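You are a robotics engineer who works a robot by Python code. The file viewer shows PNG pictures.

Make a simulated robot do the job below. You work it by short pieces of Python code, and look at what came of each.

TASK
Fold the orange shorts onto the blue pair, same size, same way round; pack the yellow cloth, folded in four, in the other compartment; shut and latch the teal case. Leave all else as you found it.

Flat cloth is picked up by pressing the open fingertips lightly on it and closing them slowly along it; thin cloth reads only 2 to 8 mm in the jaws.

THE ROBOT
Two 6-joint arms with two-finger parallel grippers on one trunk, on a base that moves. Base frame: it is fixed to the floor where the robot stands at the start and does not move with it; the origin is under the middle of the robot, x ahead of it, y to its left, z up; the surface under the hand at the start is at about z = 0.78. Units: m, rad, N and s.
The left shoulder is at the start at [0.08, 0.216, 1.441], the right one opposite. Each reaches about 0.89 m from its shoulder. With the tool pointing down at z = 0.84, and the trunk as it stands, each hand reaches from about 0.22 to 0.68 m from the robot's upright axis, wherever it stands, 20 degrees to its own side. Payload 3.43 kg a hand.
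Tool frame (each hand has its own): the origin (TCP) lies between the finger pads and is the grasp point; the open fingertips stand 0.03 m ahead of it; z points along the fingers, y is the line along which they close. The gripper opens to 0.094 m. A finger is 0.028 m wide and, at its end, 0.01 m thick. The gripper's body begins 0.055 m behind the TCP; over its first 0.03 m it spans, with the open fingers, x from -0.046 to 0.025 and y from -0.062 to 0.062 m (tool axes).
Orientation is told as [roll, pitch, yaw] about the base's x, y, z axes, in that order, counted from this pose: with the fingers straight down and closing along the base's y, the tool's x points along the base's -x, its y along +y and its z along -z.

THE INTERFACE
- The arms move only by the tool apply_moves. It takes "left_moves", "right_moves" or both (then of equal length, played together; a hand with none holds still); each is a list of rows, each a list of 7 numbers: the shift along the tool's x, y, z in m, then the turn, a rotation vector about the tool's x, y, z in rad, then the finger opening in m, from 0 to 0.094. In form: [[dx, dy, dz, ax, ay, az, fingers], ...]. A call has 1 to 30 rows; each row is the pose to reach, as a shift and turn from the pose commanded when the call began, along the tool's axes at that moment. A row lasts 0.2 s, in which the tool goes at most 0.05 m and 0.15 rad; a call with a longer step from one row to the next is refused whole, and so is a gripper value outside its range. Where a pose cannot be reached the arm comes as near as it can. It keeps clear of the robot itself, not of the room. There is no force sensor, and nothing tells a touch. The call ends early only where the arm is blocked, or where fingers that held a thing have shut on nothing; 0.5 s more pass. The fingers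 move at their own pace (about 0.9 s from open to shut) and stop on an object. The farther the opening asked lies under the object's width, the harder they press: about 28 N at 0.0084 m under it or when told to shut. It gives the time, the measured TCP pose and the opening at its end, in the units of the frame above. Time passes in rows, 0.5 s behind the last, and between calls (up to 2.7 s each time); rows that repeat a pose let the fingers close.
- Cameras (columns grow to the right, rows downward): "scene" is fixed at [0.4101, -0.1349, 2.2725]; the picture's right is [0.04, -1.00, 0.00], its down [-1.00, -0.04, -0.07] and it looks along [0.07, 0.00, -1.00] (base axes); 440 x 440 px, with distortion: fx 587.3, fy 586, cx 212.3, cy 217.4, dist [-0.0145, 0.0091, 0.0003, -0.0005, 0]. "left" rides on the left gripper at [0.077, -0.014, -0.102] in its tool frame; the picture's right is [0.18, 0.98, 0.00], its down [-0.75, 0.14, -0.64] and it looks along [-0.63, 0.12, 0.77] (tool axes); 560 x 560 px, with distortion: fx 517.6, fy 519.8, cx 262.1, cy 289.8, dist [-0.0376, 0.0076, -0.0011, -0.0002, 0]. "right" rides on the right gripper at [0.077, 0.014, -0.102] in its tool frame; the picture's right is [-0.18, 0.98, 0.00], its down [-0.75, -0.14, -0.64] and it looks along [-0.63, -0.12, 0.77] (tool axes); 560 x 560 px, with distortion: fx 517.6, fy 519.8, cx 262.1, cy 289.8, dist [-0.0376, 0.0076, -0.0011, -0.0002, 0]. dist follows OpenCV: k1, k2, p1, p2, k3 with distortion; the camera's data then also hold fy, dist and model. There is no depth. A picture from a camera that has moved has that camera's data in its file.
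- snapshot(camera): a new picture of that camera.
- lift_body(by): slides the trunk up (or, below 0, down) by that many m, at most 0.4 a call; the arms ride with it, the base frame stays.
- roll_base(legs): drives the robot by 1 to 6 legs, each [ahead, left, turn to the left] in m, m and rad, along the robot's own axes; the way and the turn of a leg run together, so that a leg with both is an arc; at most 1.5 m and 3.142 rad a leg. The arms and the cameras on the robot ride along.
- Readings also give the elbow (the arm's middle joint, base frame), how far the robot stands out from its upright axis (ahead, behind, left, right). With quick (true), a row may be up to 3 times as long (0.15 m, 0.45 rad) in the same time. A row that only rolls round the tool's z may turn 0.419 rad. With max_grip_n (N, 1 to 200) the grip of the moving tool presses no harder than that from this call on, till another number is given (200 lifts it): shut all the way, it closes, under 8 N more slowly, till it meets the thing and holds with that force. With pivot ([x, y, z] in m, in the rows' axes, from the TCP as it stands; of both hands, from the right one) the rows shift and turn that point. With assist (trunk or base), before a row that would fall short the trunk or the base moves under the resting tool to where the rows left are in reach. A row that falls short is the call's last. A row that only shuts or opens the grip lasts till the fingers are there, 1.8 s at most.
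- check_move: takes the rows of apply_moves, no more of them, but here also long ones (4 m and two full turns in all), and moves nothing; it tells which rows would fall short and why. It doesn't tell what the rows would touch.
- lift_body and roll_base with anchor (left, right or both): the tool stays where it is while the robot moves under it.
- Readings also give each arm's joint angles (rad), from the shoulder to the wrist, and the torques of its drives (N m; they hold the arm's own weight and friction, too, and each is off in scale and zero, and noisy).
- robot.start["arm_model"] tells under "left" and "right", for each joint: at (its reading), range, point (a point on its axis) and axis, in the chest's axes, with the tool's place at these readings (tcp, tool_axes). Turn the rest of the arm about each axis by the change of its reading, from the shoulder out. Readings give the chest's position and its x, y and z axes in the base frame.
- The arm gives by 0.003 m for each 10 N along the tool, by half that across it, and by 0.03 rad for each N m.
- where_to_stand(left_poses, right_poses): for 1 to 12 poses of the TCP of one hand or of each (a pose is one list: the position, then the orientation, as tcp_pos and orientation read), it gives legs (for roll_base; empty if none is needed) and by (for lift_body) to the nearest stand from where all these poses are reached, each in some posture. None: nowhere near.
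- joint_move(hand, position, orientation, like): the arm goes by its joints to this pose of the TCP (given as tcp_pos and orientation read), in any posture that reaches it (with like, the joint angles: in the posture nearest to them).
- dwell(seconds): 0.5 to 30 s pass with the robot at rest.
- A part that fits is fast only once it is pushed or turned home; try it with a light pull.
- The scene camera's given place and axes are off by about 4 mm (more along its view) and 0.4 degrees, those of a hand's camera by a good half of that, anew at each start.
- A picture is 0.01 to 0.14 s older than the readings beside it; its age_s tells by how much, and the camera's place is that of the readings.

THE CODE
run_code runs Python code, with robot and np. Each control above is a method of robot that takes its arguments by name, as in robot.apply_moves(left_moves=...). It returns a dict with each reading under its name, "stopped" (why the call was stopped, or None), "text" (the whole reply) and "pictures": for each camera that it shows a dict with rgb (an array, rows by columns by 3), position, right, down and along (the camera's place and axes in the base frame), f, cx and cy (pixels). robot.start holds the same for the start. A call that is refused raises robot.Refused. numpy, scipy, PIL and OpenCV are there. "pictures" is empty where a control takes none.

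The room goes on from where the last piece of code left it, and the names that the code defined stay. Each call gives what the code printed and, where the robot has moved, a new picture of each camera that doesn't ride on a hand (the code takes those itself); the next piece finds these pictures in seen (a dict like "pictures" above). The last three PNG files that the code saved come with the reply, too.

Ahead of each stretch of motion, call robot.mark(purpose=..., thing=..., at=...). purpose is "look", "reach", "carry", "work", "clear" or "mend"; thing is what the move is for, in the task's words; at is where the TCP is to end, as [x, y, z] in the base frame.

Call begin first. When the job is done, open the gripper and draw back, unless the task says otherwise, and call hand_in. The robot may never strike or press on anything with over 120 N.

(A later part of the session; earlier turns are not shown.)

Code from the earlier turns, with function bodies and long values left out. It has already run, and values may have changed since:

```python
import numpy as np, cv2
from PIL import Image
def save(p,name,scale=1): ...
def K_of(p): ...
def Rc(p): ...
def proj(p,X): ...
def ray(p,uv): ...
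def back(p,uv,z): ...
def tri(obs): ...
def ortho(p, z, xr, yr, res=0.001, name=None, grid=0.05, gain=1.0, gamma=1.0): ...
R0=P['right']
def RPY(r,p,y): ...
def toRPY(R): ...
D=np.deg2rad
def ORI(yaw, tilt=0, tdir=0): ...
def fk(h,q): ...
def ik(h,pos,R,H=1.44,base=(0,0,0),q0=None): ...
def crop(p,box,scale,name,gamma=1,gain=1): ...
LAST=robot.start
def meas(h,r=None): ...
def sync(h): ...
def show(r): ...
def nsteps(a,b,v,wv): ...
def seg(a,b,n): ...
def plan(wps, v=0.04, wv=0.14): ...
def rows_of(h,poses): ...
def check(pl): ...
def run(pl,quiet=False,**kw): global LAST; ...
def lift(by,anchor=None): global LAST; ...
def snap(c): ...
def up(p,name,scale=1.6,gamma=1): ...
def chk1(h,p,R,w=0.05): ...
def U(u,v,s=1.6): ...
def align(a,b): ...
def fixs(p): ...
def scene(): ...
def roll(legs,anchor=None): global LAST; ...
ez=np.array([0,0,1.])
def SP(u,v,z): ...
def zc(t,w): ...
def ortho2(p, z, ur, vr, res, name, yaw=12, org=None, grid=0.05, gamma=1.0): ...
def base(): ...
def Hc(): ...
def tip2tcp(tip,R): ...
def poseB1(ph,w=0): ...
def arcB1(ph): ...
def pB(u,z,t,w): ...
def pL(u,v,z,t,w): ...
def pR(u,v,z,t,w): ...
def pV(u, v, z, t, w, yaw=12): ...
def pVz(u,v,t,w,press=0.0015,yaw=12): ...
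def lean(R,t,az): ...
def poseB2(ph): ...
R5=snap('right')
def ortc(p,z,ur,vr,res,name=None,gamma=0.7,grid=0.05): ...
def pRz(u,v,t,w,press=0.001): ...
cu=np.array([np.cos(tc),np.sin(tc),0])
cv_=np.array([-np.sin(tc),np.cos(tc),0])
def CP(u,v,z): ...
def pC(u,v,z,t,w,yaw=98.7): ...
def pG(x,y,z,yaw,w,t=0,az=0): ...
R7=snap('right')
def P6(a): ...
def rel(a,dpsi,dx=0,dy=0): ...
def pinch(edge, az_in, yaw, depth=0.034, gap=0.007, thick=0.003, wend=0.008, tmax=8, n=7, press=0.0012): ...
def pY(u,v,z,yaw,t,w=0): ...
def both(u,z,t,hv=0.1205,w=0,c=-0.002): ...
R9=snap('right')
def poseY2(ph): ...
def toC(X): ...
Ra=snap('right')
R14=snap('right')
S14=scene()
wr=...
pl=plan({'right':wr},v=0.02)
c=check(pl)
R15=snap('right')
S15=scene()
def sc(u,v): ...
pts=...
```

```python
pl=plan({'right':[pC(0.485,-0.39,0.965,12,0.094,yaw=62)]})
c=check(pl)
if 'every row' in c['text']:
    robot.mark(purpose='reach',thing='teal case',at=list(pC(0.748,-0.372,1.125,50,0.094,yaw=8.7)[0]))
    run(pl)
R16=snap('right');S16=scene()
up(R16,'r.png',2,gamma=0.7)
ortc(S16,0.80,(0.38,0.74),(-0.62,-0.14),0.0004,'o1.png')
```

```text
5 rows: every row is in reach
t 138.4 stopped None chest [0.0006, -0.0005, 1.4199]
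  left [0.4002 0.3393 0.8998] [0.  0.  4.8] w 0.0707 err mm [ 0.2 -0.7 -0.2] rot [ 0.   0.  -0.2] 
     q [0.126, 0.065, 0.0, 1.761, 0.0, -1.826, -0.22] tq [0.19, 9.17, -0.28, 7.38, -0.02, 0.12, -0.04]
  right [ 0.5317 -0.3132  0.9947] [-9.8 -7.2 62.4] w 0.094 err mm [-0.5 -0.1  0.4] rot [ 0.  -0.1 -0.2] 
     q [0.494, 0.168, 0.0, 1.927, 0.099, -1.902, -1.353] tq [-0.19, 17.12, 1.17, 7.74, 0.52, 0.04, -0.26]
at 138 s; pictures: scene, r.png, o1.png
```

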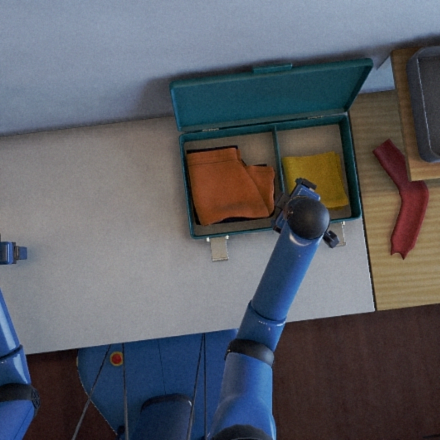

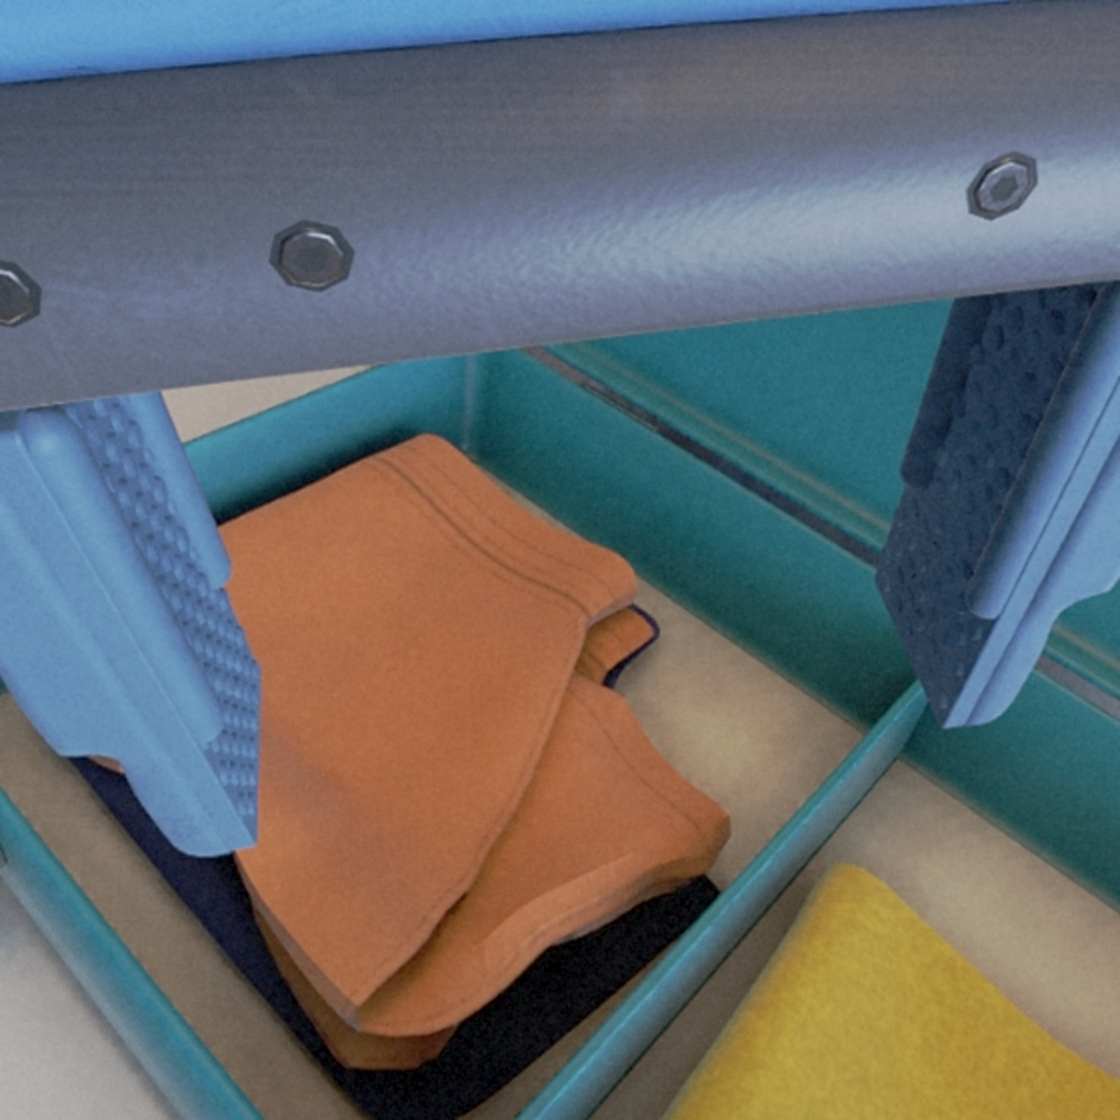

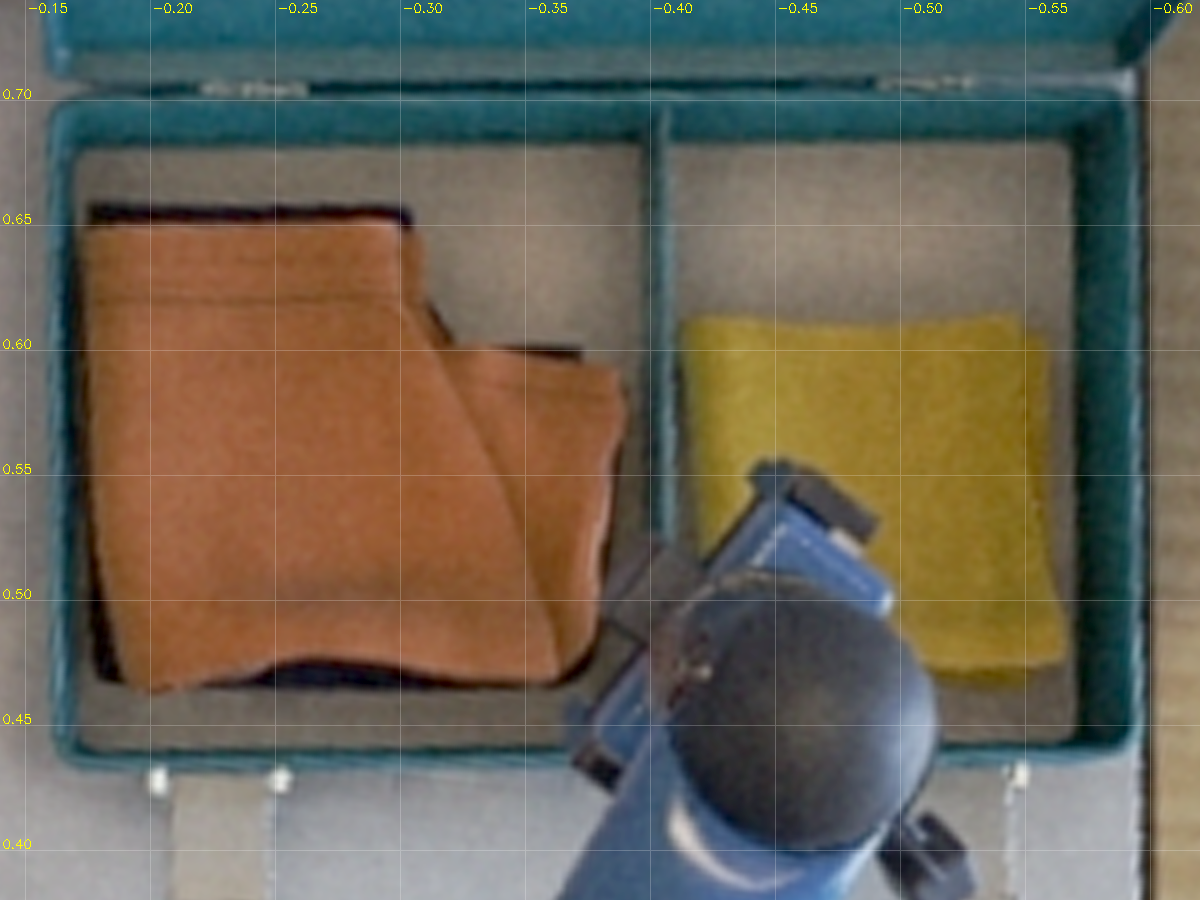

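```python
def U2(u,v): return U(u,v,2.0)
for nm,uv,z in[('bottom near corner',(342,1066),0.808),('bottom right',(435,1060),0.808),('bottom right2',(455,1030),0.808),('top leg side',(560,945),0.825),('top hem corner',(728,830),0.82),('blue hem corner',(712,880),0.80),('blue near right',(365,1110),0.795),('bottom waist',(655,630),0.80)]:
    print(nm,toC(back(R16,[U2(*uv)],z))[0].round(3))
for nm,a,b in[('top waist-half near right',(357,1005),(0.470,-0.362)),('top hem corner',(728,825),(0.590,-0.388)),('top waist corner',(634,575),(0.651,-0.298))]:
    X,e=tri([(R16,U2(*a)),(S16,proj(S16,CP(b[0],b[1],0.80))[0])]);print(nm,toC(X)[0].round(3),np.round(e,4))
im=up(R16,None,4,0.45)[1500:2240,400:1600];Image.fromarray(im).save('a.png')
im=up(R15,None,4,0.45)[620:1050,700:1650];Image.fromarray(cv2.resize(im,None,fx=1.4,fy=1.4)).save('b.png')
im=up(R7,None,4,0.45)[550:1200,1400:2240];Image.fromarray(cv2.resize(im,None,fx=1.4,fy=1.4)).save('c.png')
```

```text
bottom near corner [ 0.464 -0.354  0.808]
bottom right [ 0.481 -0.369  0.808]
bottom right2 [ 0.49  -0.367  0.808]
top leg side [ 0.519 -0.375  0.825]
top hem corner [ 0.585 -0.384  0.82 ]
blue hem corner [ 0.581 -0.386  0.8  ]
blue near right [ 0.464 -0.362  0.795]
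bottom waist [ 0.65  -0.306  0.8  ]
top waist-half near right [ 0.467 -0.357  0.843] [0.0005 0.0005]
top hem corner [ 0.586 -0.384  0.821] [0.0013 0.0013]
top waist corner [ 0.646 -0.295  0.824] [0.0012 0.0012]
at 138 s; pictures: a.png, b.png, c.png
```

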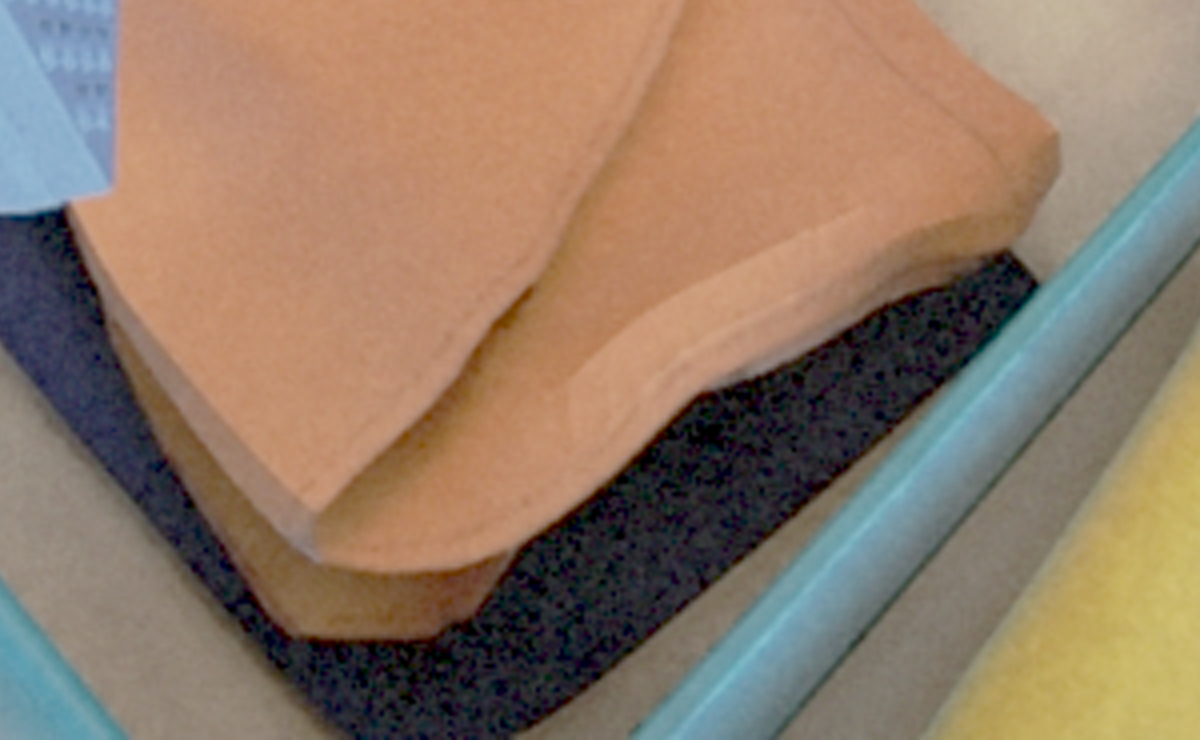

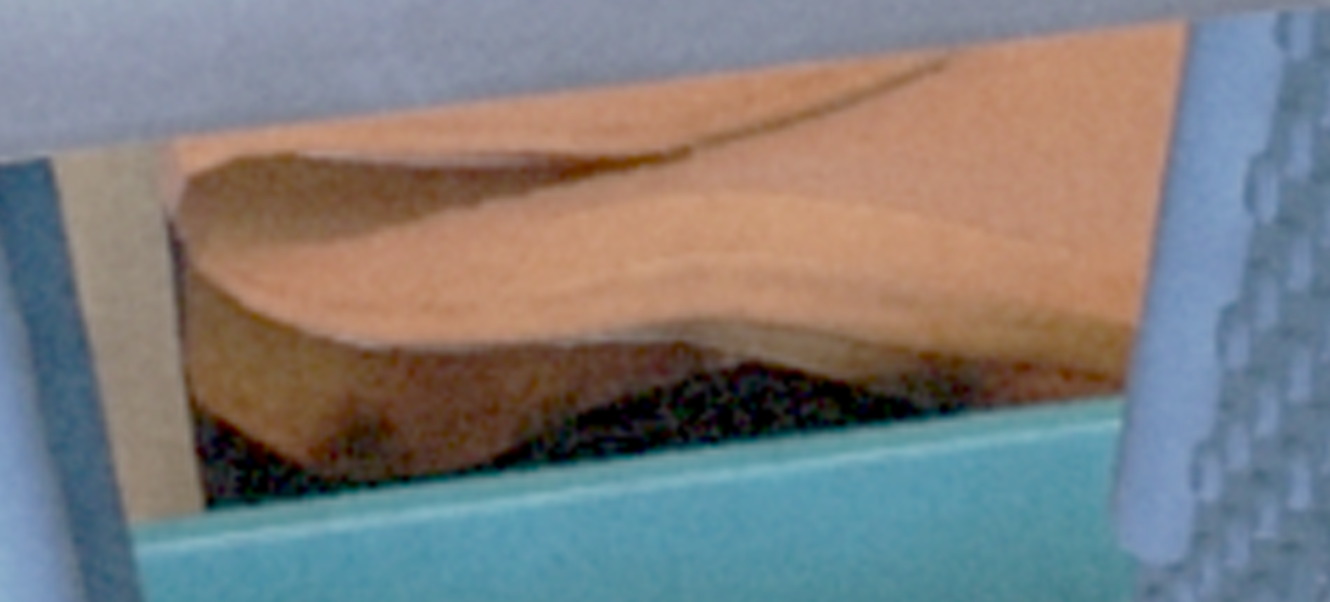

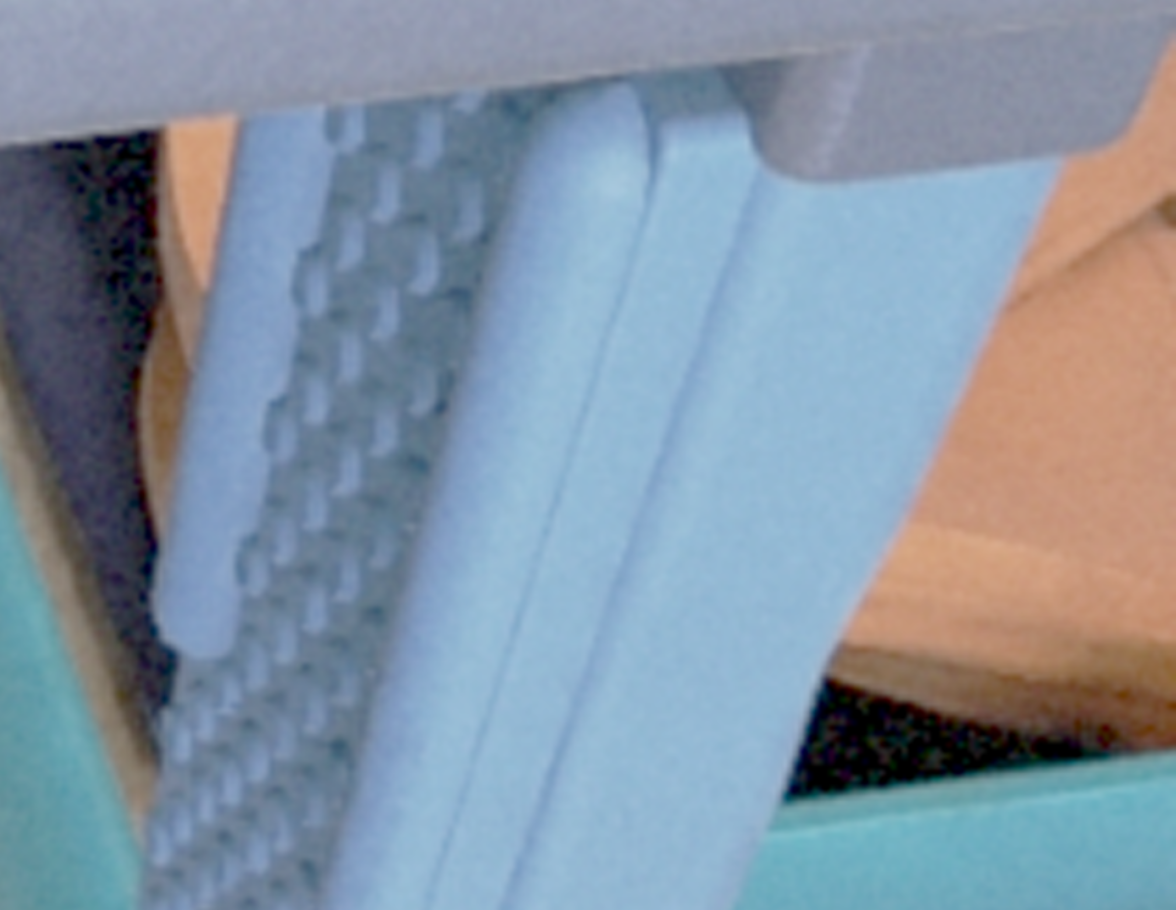

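```python
pl=plan({'right':[pC(0.478,-0.285,0.895,0,0.07,yaw=8.7)]})
c=check(pl)
if 'every row' in c['text']:
    robot.mark(purpose='reach',thing='orange shorts',at=list(pl['right'][-1][0]))
    run(pl)
R17=snap('right');S17=scene()
up(R17,'r.png',2,gamma=0.55)
ortc(R17,0.81,(0.42,0.62),(-0.41,-0.16),0.00022,'o1.png',gamma=0.55,grid=0.02)
```

```text
7 rows: every row is in reach
t 140.4 stopped None chest [0.0003, -0.0001, 1.4199]
  left [0.4001 0.3395 0.8998] [0.  0.  4.8] w 0.0707 err mm [ 0.1 -0.5 -0.2] rot [ 0.   0.  -0.2] 
     q [0.126, 0.065, 0.0, 1.761, 0.0, -1.826, -0.22] tq [0.22, 9.33, -0.22, 7.34, 0.02, 0.12, -0.04]
  right [ 0.515  -0.2094  0.9257] [-0.1 -0.1  8.6] w 0.0699 err mm [-0.6  0.   0.7] rot [-0.1 -0.1 -0.1] 
     q [0.208, 0.131, 0.0, 1.761, -0.002, -1.89, -0.178] tq [0.46, 14.95, 1.12, 8.72, 0.41, -0.16, -0.24]
at 140 s; pictures: scene, r.png, o1.png
```

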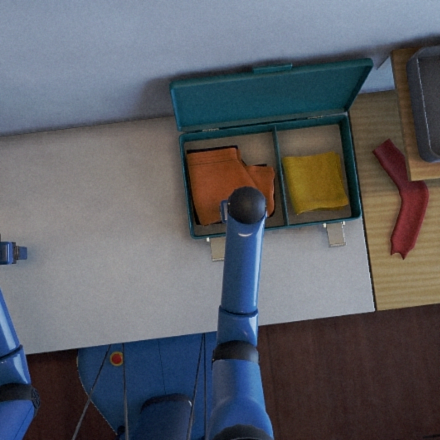

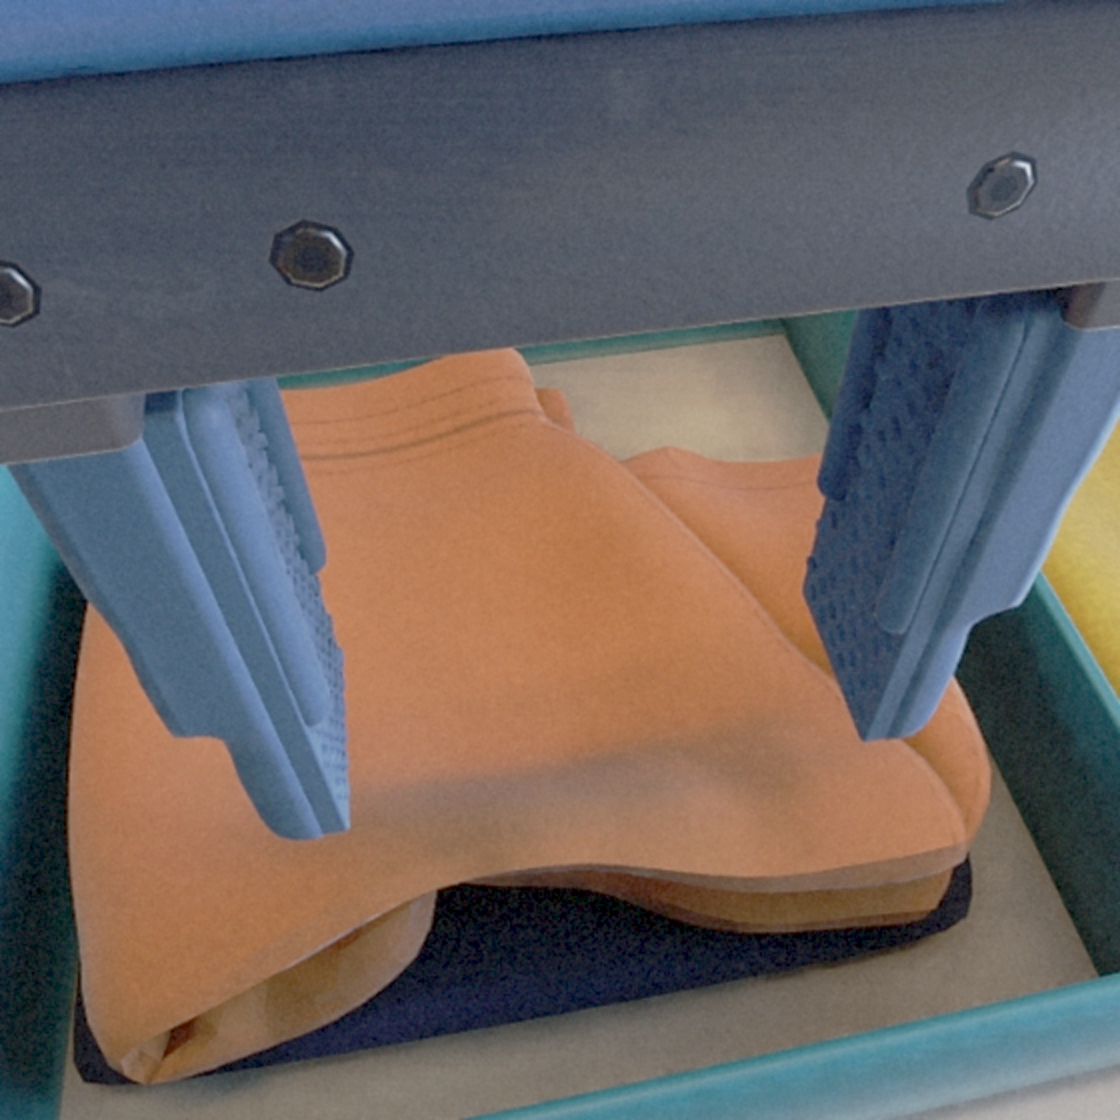

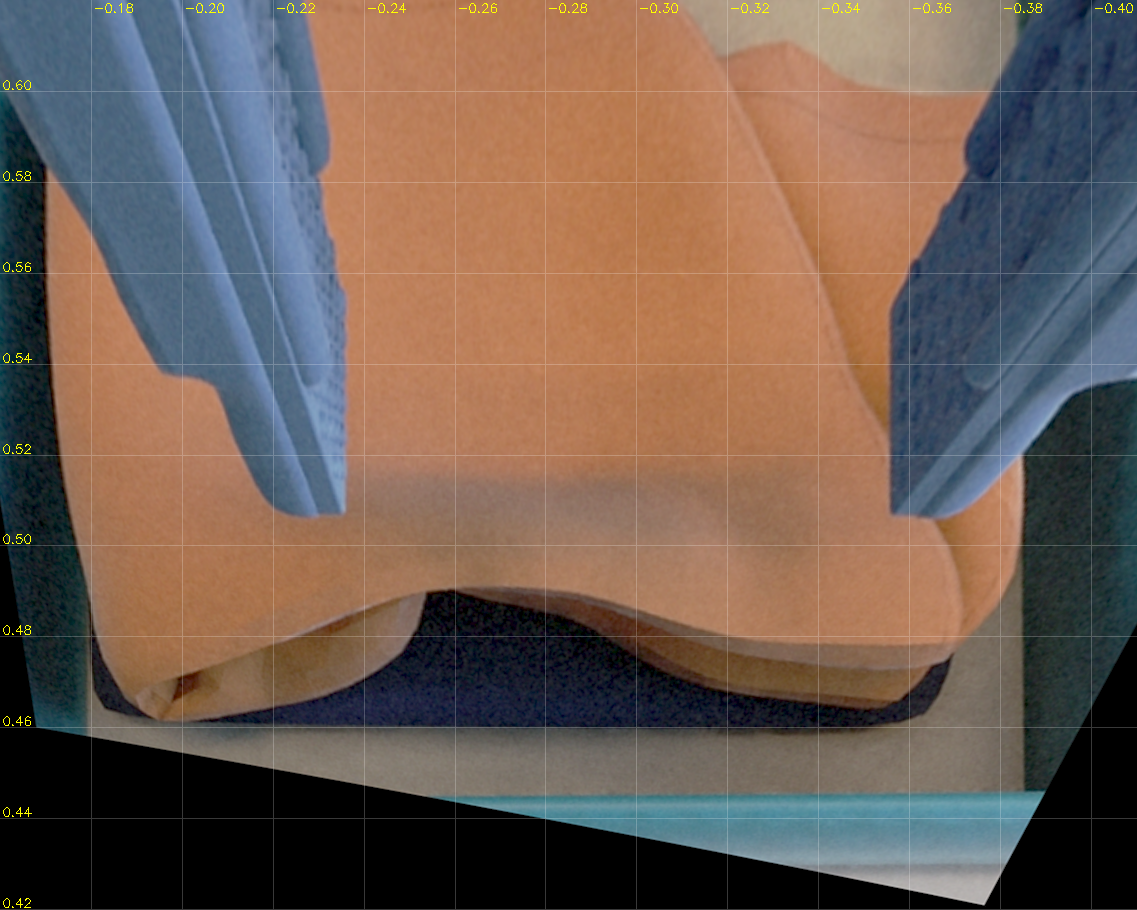

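```python
def pS(z,w,u=0.484,v=-0.268): return pC(u,v,z,0,w,yaw=8.7)
pl=plan({'right':[pS(0.865,0.024),pS(0.847,0.02),pS(0.836,0.022),pS(0.829,0.032),pS(0.824,0.044,u=0.483),pS(0.820,0.056,u=0.482),pS(0.817,0.068,u=0.481),pS(0.816,0.08,u=0.48),pS(0.815,0.092,u=0.479),pS(0.815,0.094,u=0.479)]},v=0.02)
c=check(pl)
if 'every row' in c['text']:
    robot.mark(purpose='work',thing='orange shorts',at=list(pl['right'][-1][0]))
    run(pl)
    Ra=snap('right')
    robot.mark(purpose='clear',thing='orange shorts',at=list(pS(0.895,0.094)[0]))
    run(plan({'right':[pS(0.84,0.094,u=0.479),pS(0.895,0.094,u=0.478,v=-0.28)]},v=0.03))
R18=snap('right');S18=scene()
up(Ra,'ra.png',1.6,gamma=0.55)
up(R18,'r.png',2,gamma=0.55)
ortc(R18,0.81,(0.42,0.62),(-0.41,-0.16),0.00022,'o1.png',gamma=0.55,grid=0.02)
```

```text
11 rows: every row is in reach
t 142.7 stopped None chest [0.0002, -0.0001, 1.42]
  left [0.4    0.3396 0.8998] [0.  0.  4.8] w 0.0707 err mm [ 0.  -0.4 -0.2] rot [ 0.   0.  -0.2] 
     q [0.126, 0.065, 0.0, 1.761, 0.0, -1.826, -0.22] tq [0.15, 9.42, -0.27, 7.28, 0.0, 0.12, -0.04]
  right [ 0.5138 -0.192   0.8466] [0.3 0.1 8.6] w 0.0937 err mm [-0.2  0.5  1.6] rot [ 0.3  0.2 -0.1] 
     q [0.166, 0.113, 0.0, 1.536, 0.005, -1.651, -0.138] tq [0.4, 13.42, 1.34, 7.67, 0.44, -0.26, -0.19]
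t 143.8 stopped None chest [0.0004, -0.0001, 1.4199]
  left [0.4001 0.3396 0.8998] [0.  0.  4.8] w 0.0707 err mm [ 0.1 -0.4 -0.2] rot [ 0.   0.  -0.2] 
     q [0.126, 0.065, 0.0, 1.761, 0.0, -1.826, -0.22] tq [0.22, 9.32, -0.24, 7.55, -0.01, 0.1, -0.04]
  right [ 0.5139 -0.2047  0.9253] [0.3 0.1 8.6] w 0.094 err mm [-1.  -0.2  0.3] rot [ 0.3  0.2 -0.1] 
     q [0.199, 0.131, 0.0, 1.761, 0.005, -1.894, -0.168] tq [-0.96, 16.84, 1.21, 8.49, 0.21, -0.26, -0.14]
at 144 s; pictures: scene, ra.png, r.png, o1.png
```

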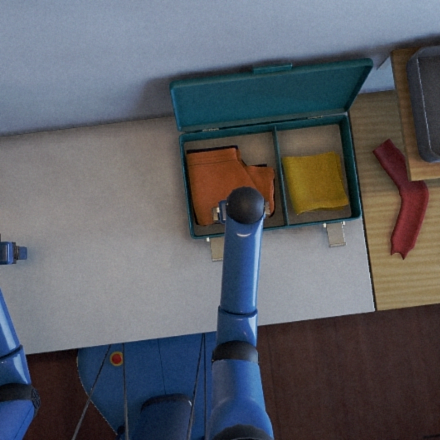

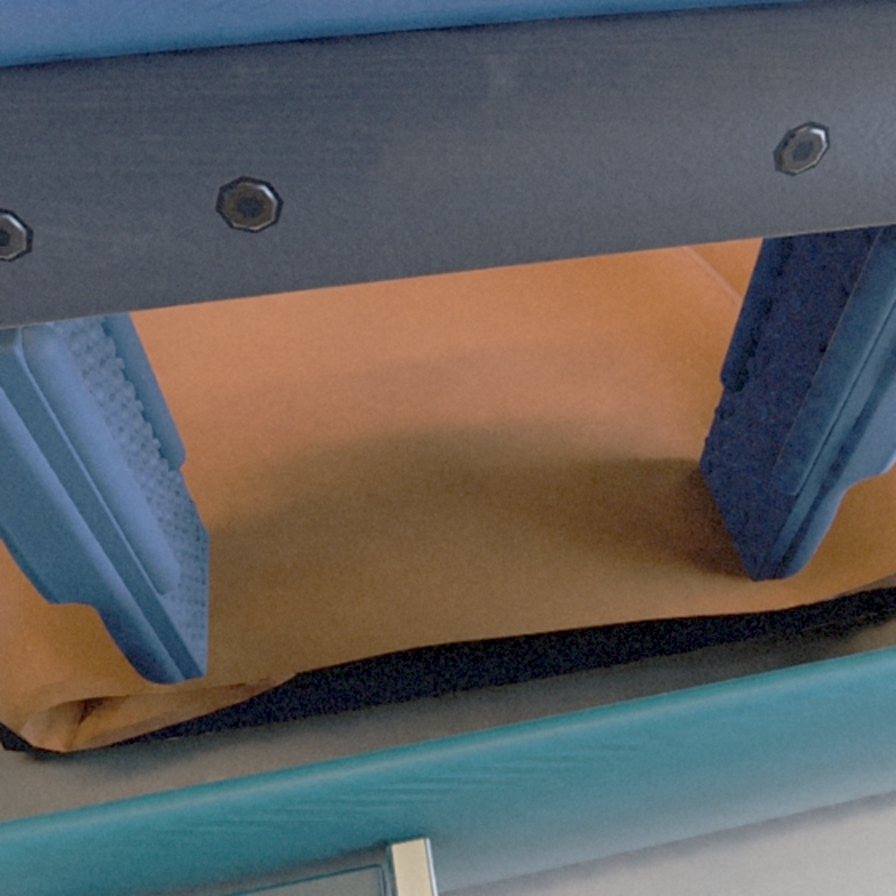

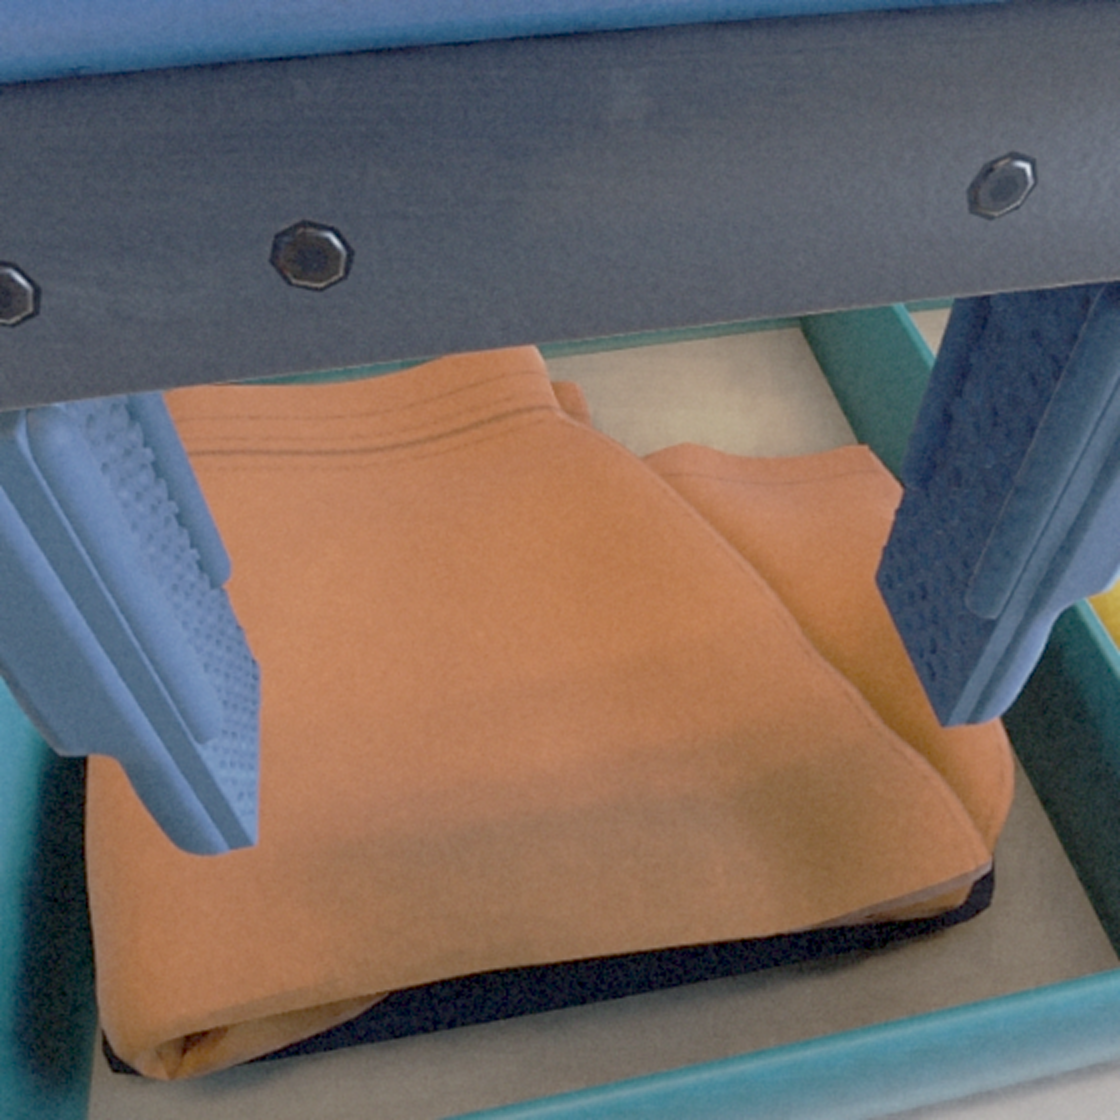

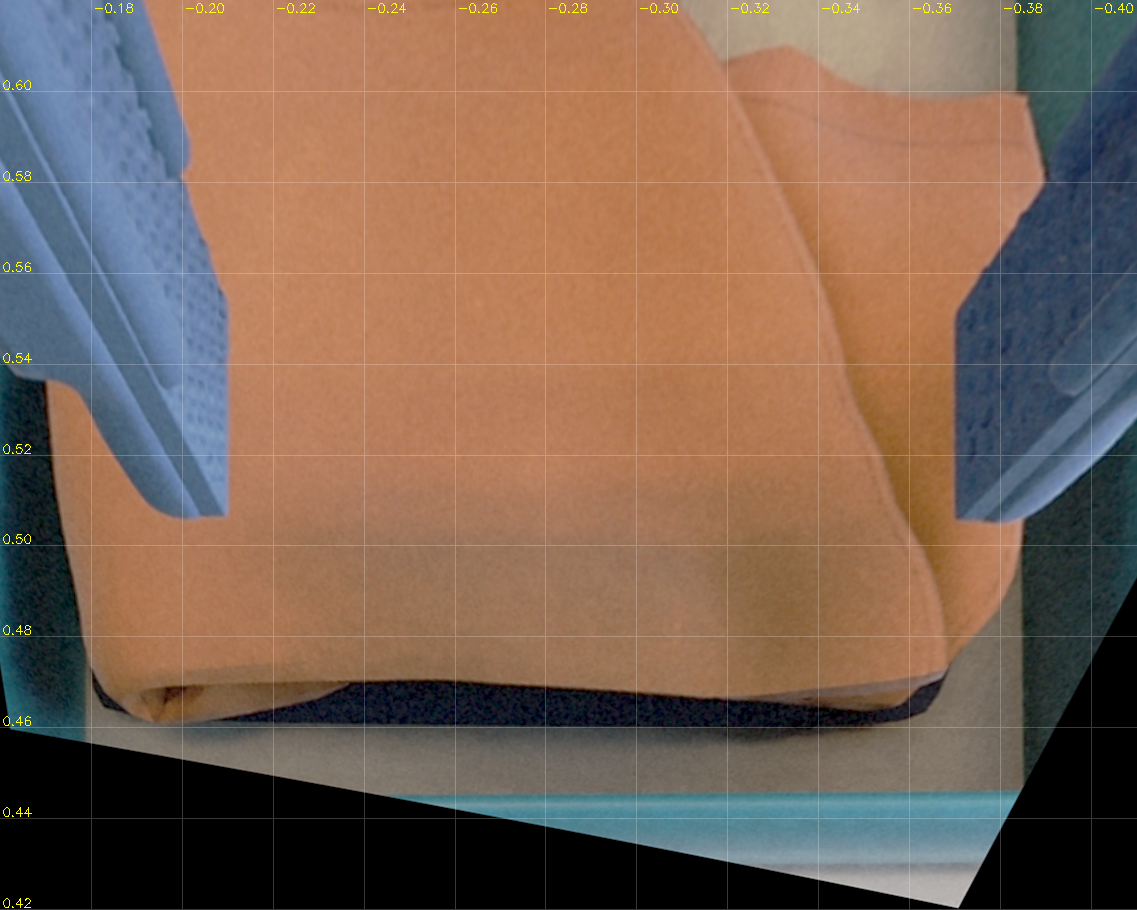

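```python
def pT(u,z,th,w,v=-0.372): return pC(u,v,z,th,w,yaw=8.7)
pl=plan({'right':[pT(0.55,1.03,25,0.094,v=-0.33),pT(0.63,1.125,45,0.094,v=-0.365),pT(0.68,1.155,50,0.094)]})
c=check(pl)
if 'every row' in c['text']:
    robot.mark(purpose='reach',thing='teal case',at=list(pT(0.748,1.125,50,0.094)[0]))
    run(pl)
R19=snap('right');S19=scene()
up(R19,'r.png',2,gamma=0.7)
crop(S19,(160,40,400,260),5,'o2.png',0.7)
```

```text
9 rows: every row is in reach
t 146.8 stopped None chest [0.0004, -0.0, 1.4199]
  left [0.4001 0.3396 0.8998] [0.  0.  4.8] w 0.0707 err mm [ 0.1 -0.4 -0.2] rot [ 0.   0.  -0.2] 
     q [0.126, 0.065, 0.0, 1.761, 0.0, -1.826, -0.22] tq [0.3, 9.46, -0.29, 7.34, 0.01, 0.13, -0.04]
  right [ 0.7058 -0.2684  1.1739] [  0.  -50.    8.6] w 0.094 err mm [ 0.1 -0.1 -0.4] rot [ 0.  -0.  -0.1] 
     q [0.393, 0.45, 0.0, 1.899, 0.276, -1.511, -0.257] tq [-0.65, 23.29, 1.15, 7.72, 0.56, 1.19, -0.2]
at 147 s; pictures: scene, r.png, o2.png
```

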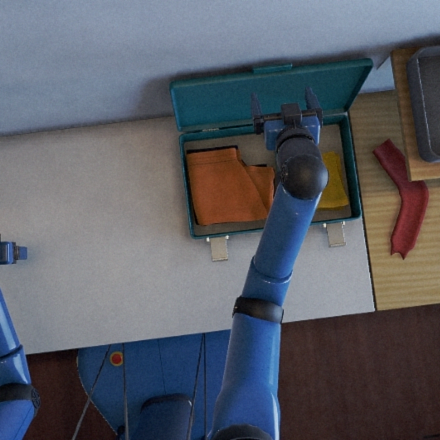

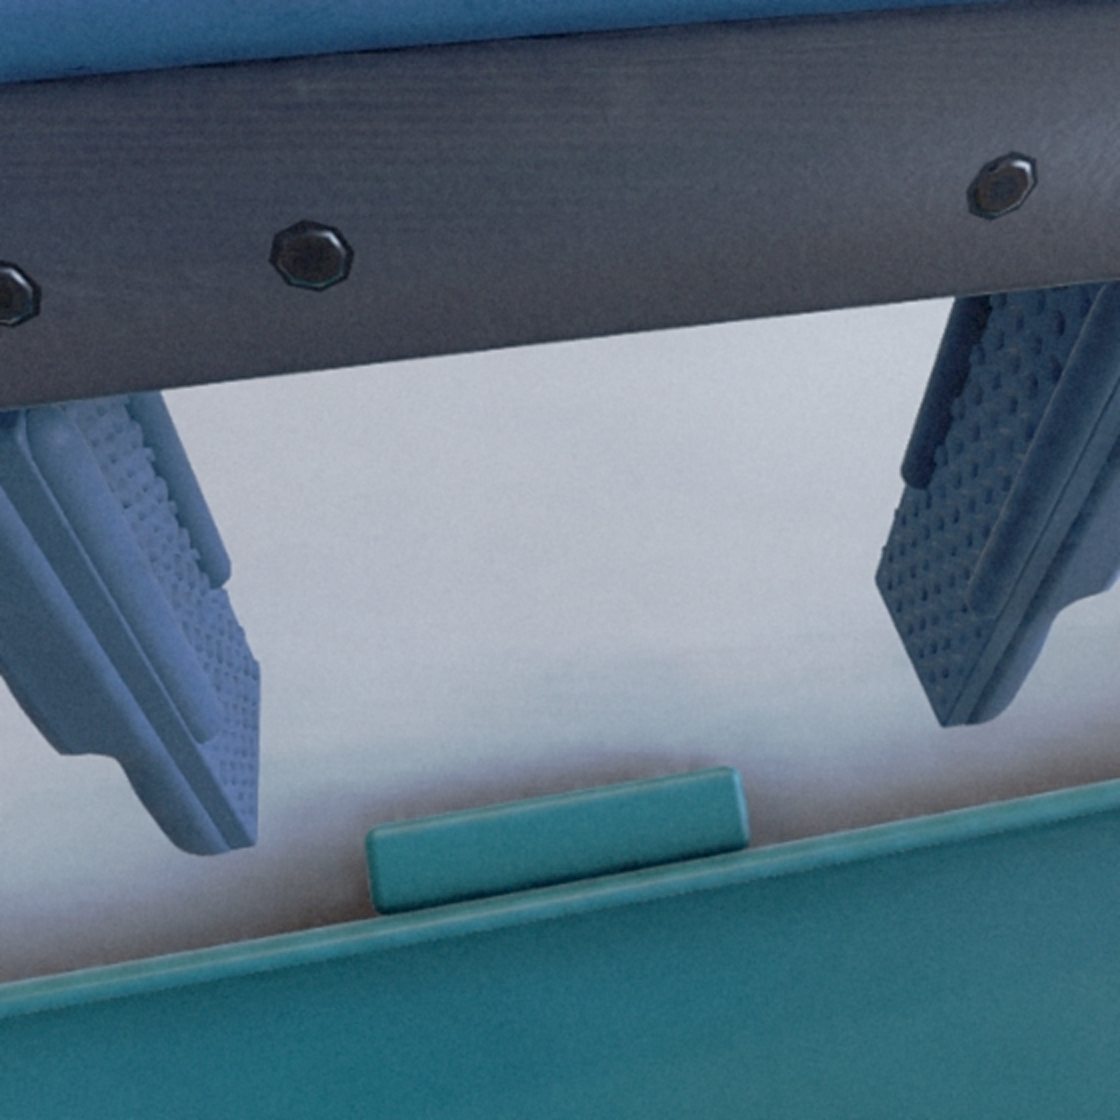

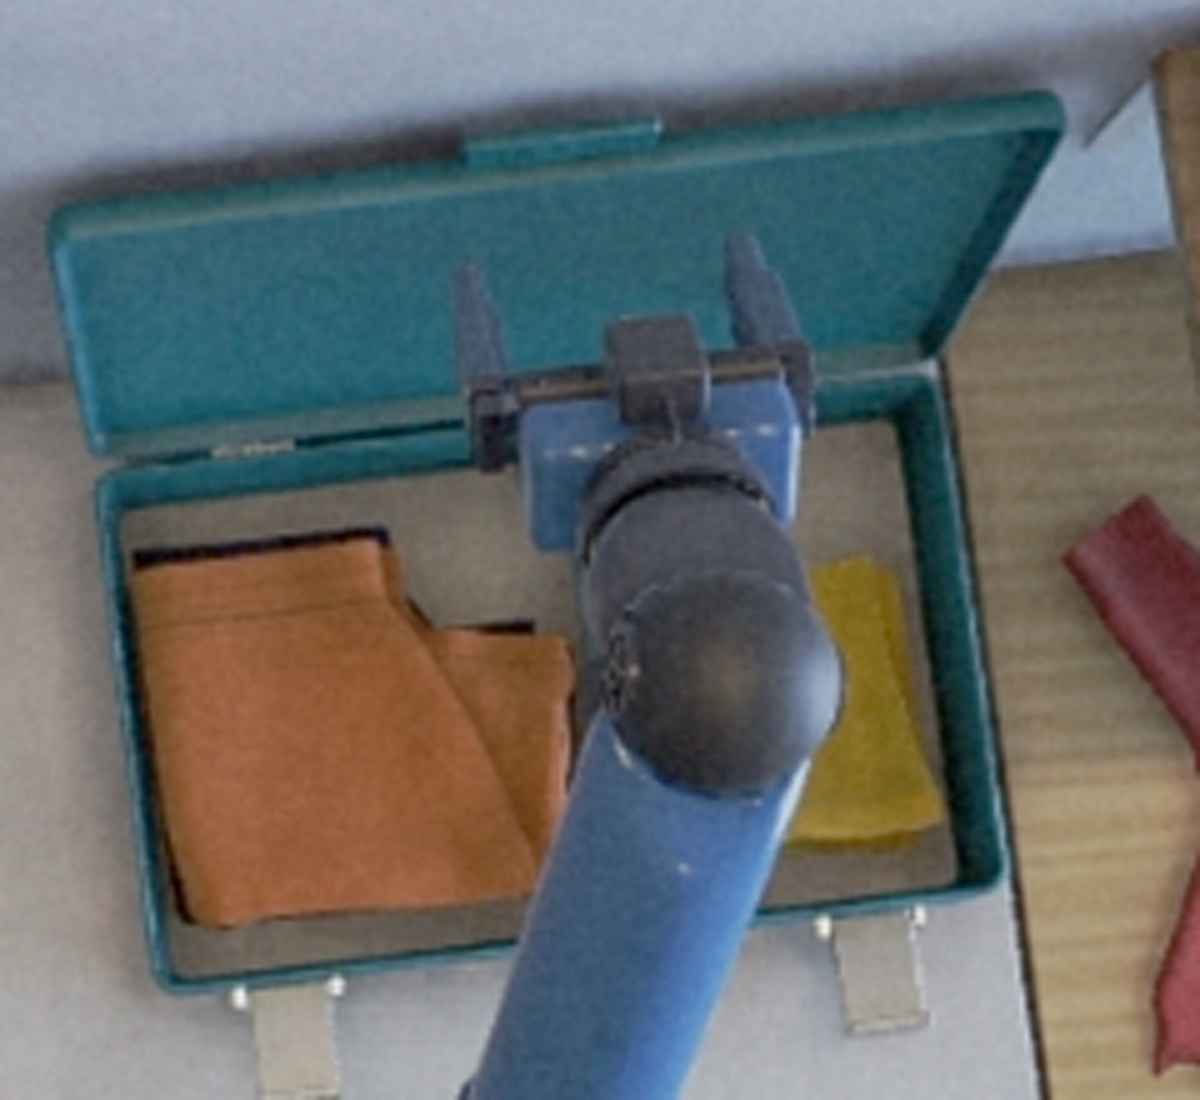

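```python
def s5(u,v): return (160+(u+0.5)/5-0.5,40+(v+0.5)/5-0.5)
for nm,a,b in[('tabL top',(366,830),s5(465,143)),('tabR top',(738,768),s5(660,118)),('tabL root',(378,913),s5(468,168)),('tabR root',(750,846),s5(662,144))]:
    X,e=tri([(R19,U2(*a)),(S19,b)]);print(nm,toC(X)[0].round(4),np.round(e,4))
p,R,w=meas('right')
for sy in(1,-1):
    X=p+R@np.array([-0.014,sy*0.051,0.03]);uv=proj(S19,X)[0];print('finger tip in scene',((uv-[160,40]+0.5)*5-0.5).round(0))
for sy in(1,-1):
  for sx in(1,-1):
    X=p+R@np.array([sx*0.014,sy*0.047,0.03]);uv=proj(R19,X)[0];print('finger corner in hand cam',(((559-uv)+0.5)*2-0.5).round(0))
# front view rectified on the lid's plane
def planeview(p,org,e1,e2,r1,r2,res,name,gamma=0.7,grid=0.01):
    Rm=np.array([e1,e2,np.cross(e1,e2)])
    q=dict(p);q['position']=Rm@(np.array(p['position'])-org)
    for k in('right','down','along'): q[k]=Rm@np.array(p[k])
    return ortho(q,0,r1,r2,res,name,grid=grid,gamma=gamma)
al=D(99);dl=-np.cos(al)*cu+np.sin(al)*ez
for k,off in enumerate((0.0,0.006)):
    nl=np.sin(al)*cu+np.cos(al)*ez
    planeview(R19,CP(0.696,0,0.85)+nl*off,dl,cv_,(0.23,0.31),(-0.44,-0.30),0.00015,'t%d.png'%k)
```

```text
tabL top [ 0.7472 -0.3291  1.1259] [0.0003 0.0003]
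tabR top [ 0.7492 -0.4086  1.125 ] [0.0002 0.0002]
tabL root [ 0.7416 -0.3304  1.1105] [0.0009 0.0009]
tabR root [ 0.7435 -0.4093  1.1097] [0.0014 0.0014]
finger tip in scene [469. 260.]
finger tip in scene [732. 231.]
finger corner in hand cam [262. 856.]
finger corner in hand cam [265. 679.]
finger corner in hand cam [929. 742.]
finger corner in hand cam [862. 588.]
at 147 s; pictures: t0.png, t1.png
```

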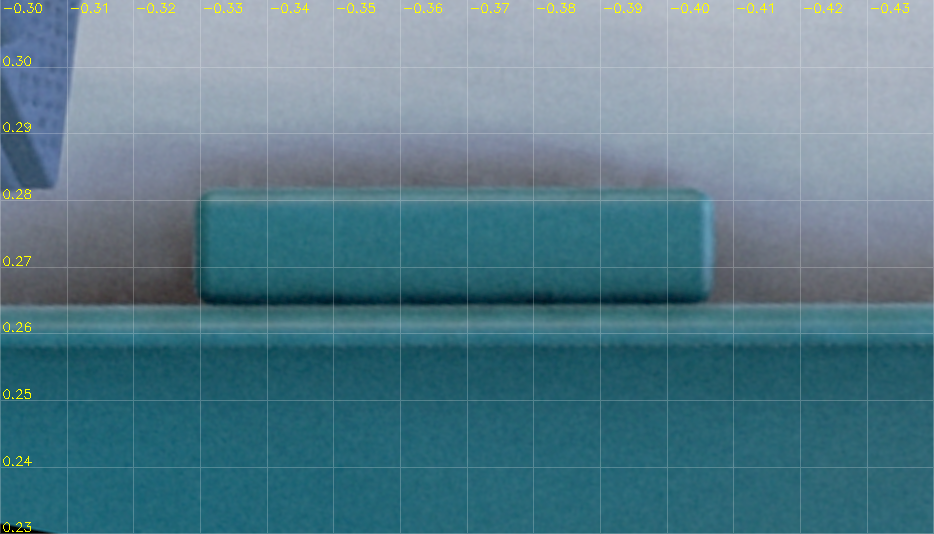

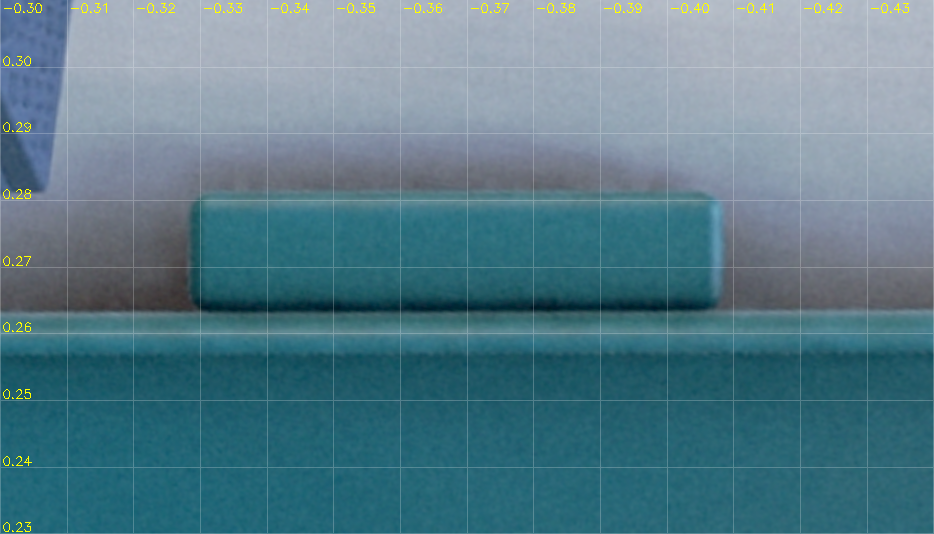

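```python
HU,HZ=0.696,0.85
P0=np.array([0.7475,1.119]);rP=np.hypot(P0[0]-HU,P0[1]-HZ);aP=np.rad2deg(np.arctan2(P0[1]-HZ,-(P0[0]-HU)))
print(rP,aP)
def lidpose(al,th,w,dr=0,v=-0.369,b=0.005,c=0.007):
    a=D(aP-99+al);r=rP+dr
    Pp=np.array([HU-r*np.cos(a),HZ+r*np.sin(a)])
    t=np.array([np.sin(D(th)),-np.cos(D(th))]);x=np.array([-np.cos(D(th)),-np.sin(D(th))])
    tip=Pp+b*t-c*x
    return pT(tip[0],tip[1],th,w,v=v)
for al,th in[(99,80),(80,74),(60,68),(40,62),(20,58),(0,55),(0,65),(0,45)]:
    a=lidpose(al,th,0.094);q,e=ik('right',a[0],a[1],Hc(),base(),LAST['right_joint angles'])
    print(al,th,toC(a[0])[0],q.round(2),round(e,4),chk1('right',a[0],a[1])[:110])
g=lidpose(99,80,0.094)
pl=plan({'right':[(g[0]-g[1][:,2]*0.035+ez*0.003,g[1],0.094),(g[0]-g[1][:,2]*0.016,g[1],0.094)]},v=0.025)
c=check(pl)
if 'every row' in c['text']: run(pl)
R20=snap('right');S20=scene()
up(R20,'r.png',2,gamma=0.7)
crop(S20,(230,45,330,125),10,'o2.png',0.7)
```

```text
0.2738854687638613 100.83811967706414
99 80 [ 0.7241 -0.369   1.1302] [ 0.37  0.33  0.    1.6   0.6  -0.63 -0.56] 0.0 every row is in reach
80 74 [ 0.635  -0.369   1.1347] [ 0.44  0.15  0.    1.94  0.52 -0.89 -0.47] 0.0 every row is in reach
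60 68 [ 0.5462 -0.369   1.1073] [ 0.55 -0.05  0.    2.15  0.57 -1.04 -0.52] 0.0 every row is in reach
40 62 [ 0.4732 -0.369   1.0506] [ 0.67 -0.24  0.    2.2   0.65 -1.08 -0.68] 0.0 every row is in reach
20 58 [ 0.4243 -0.369   0.9711] [ 0.78 -0.36  0.    2.08  0.76 -1.01 -0.93] 0.0 right hand would fall short: row 1 (row 1: the arm would meet the robot's body; short by 0.05 m and 0.017 rad;
0 55 [ 0.4058 -0.369   0.8789] [ 0.82 -0.36  0.    1.82  0.86 -0.89 -1.16] 0.0 right hand would fall short: row 1 (row 1: the arm would meet the robot's body; short by 0.085 m and 0.017 rad
0 65 [ 0.4026 -0.369   0.8757] [ 0.9  -0.37  0.    1.72  1.18 -0.85 -1.49] 0.0 right hand would fall short: row 1 (row 1: the arm would meet the robot's body; short by 0.11 m and 0.07 rad; 
0 45 [ 0.4095 -0.369   0.8814] [ 0.74 -0.32  0.    1.89  0.58 -1.   -0.89] 0.0 right hand would fall short: row 1 (row 1: the arm would meet the robot's body; short by 0.049 m and 0.017 rad
5 rows: every row is in reach
t 148.2 stopped None chest [0.0012, 0.0, 1.4199]
  left [0.4006 0.3395 0.8995] [0.  0.  4.8] w 0.0707 err mm [ 0.6 -0.5 -0.5] rot [ 0.   0.  -0.2] 
     q [0.126, 0.065, 0.0, 1.761, 0.0, -1.826, -0.22] tq [0.17, 9.38, -0.28, 7.21, 0.0, 0.07, -0.03]
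  right [ 0.7566 -0.2581  1.1318] [  0.3 -80.1   8.5] w 0.094 err mm [ 0.6 -0.5 -1.2] rot [ 0.1 -0.1  0.1] 
     q [0.384, 0.291, 0.0, 1.662, 0.604, -0.656, -0.564] tq [0.37, 22.24, 1.1, 9.48, 0.7, 1.18, -0.17]
at 148 s; pictures: scene, r.png, o2.png
```

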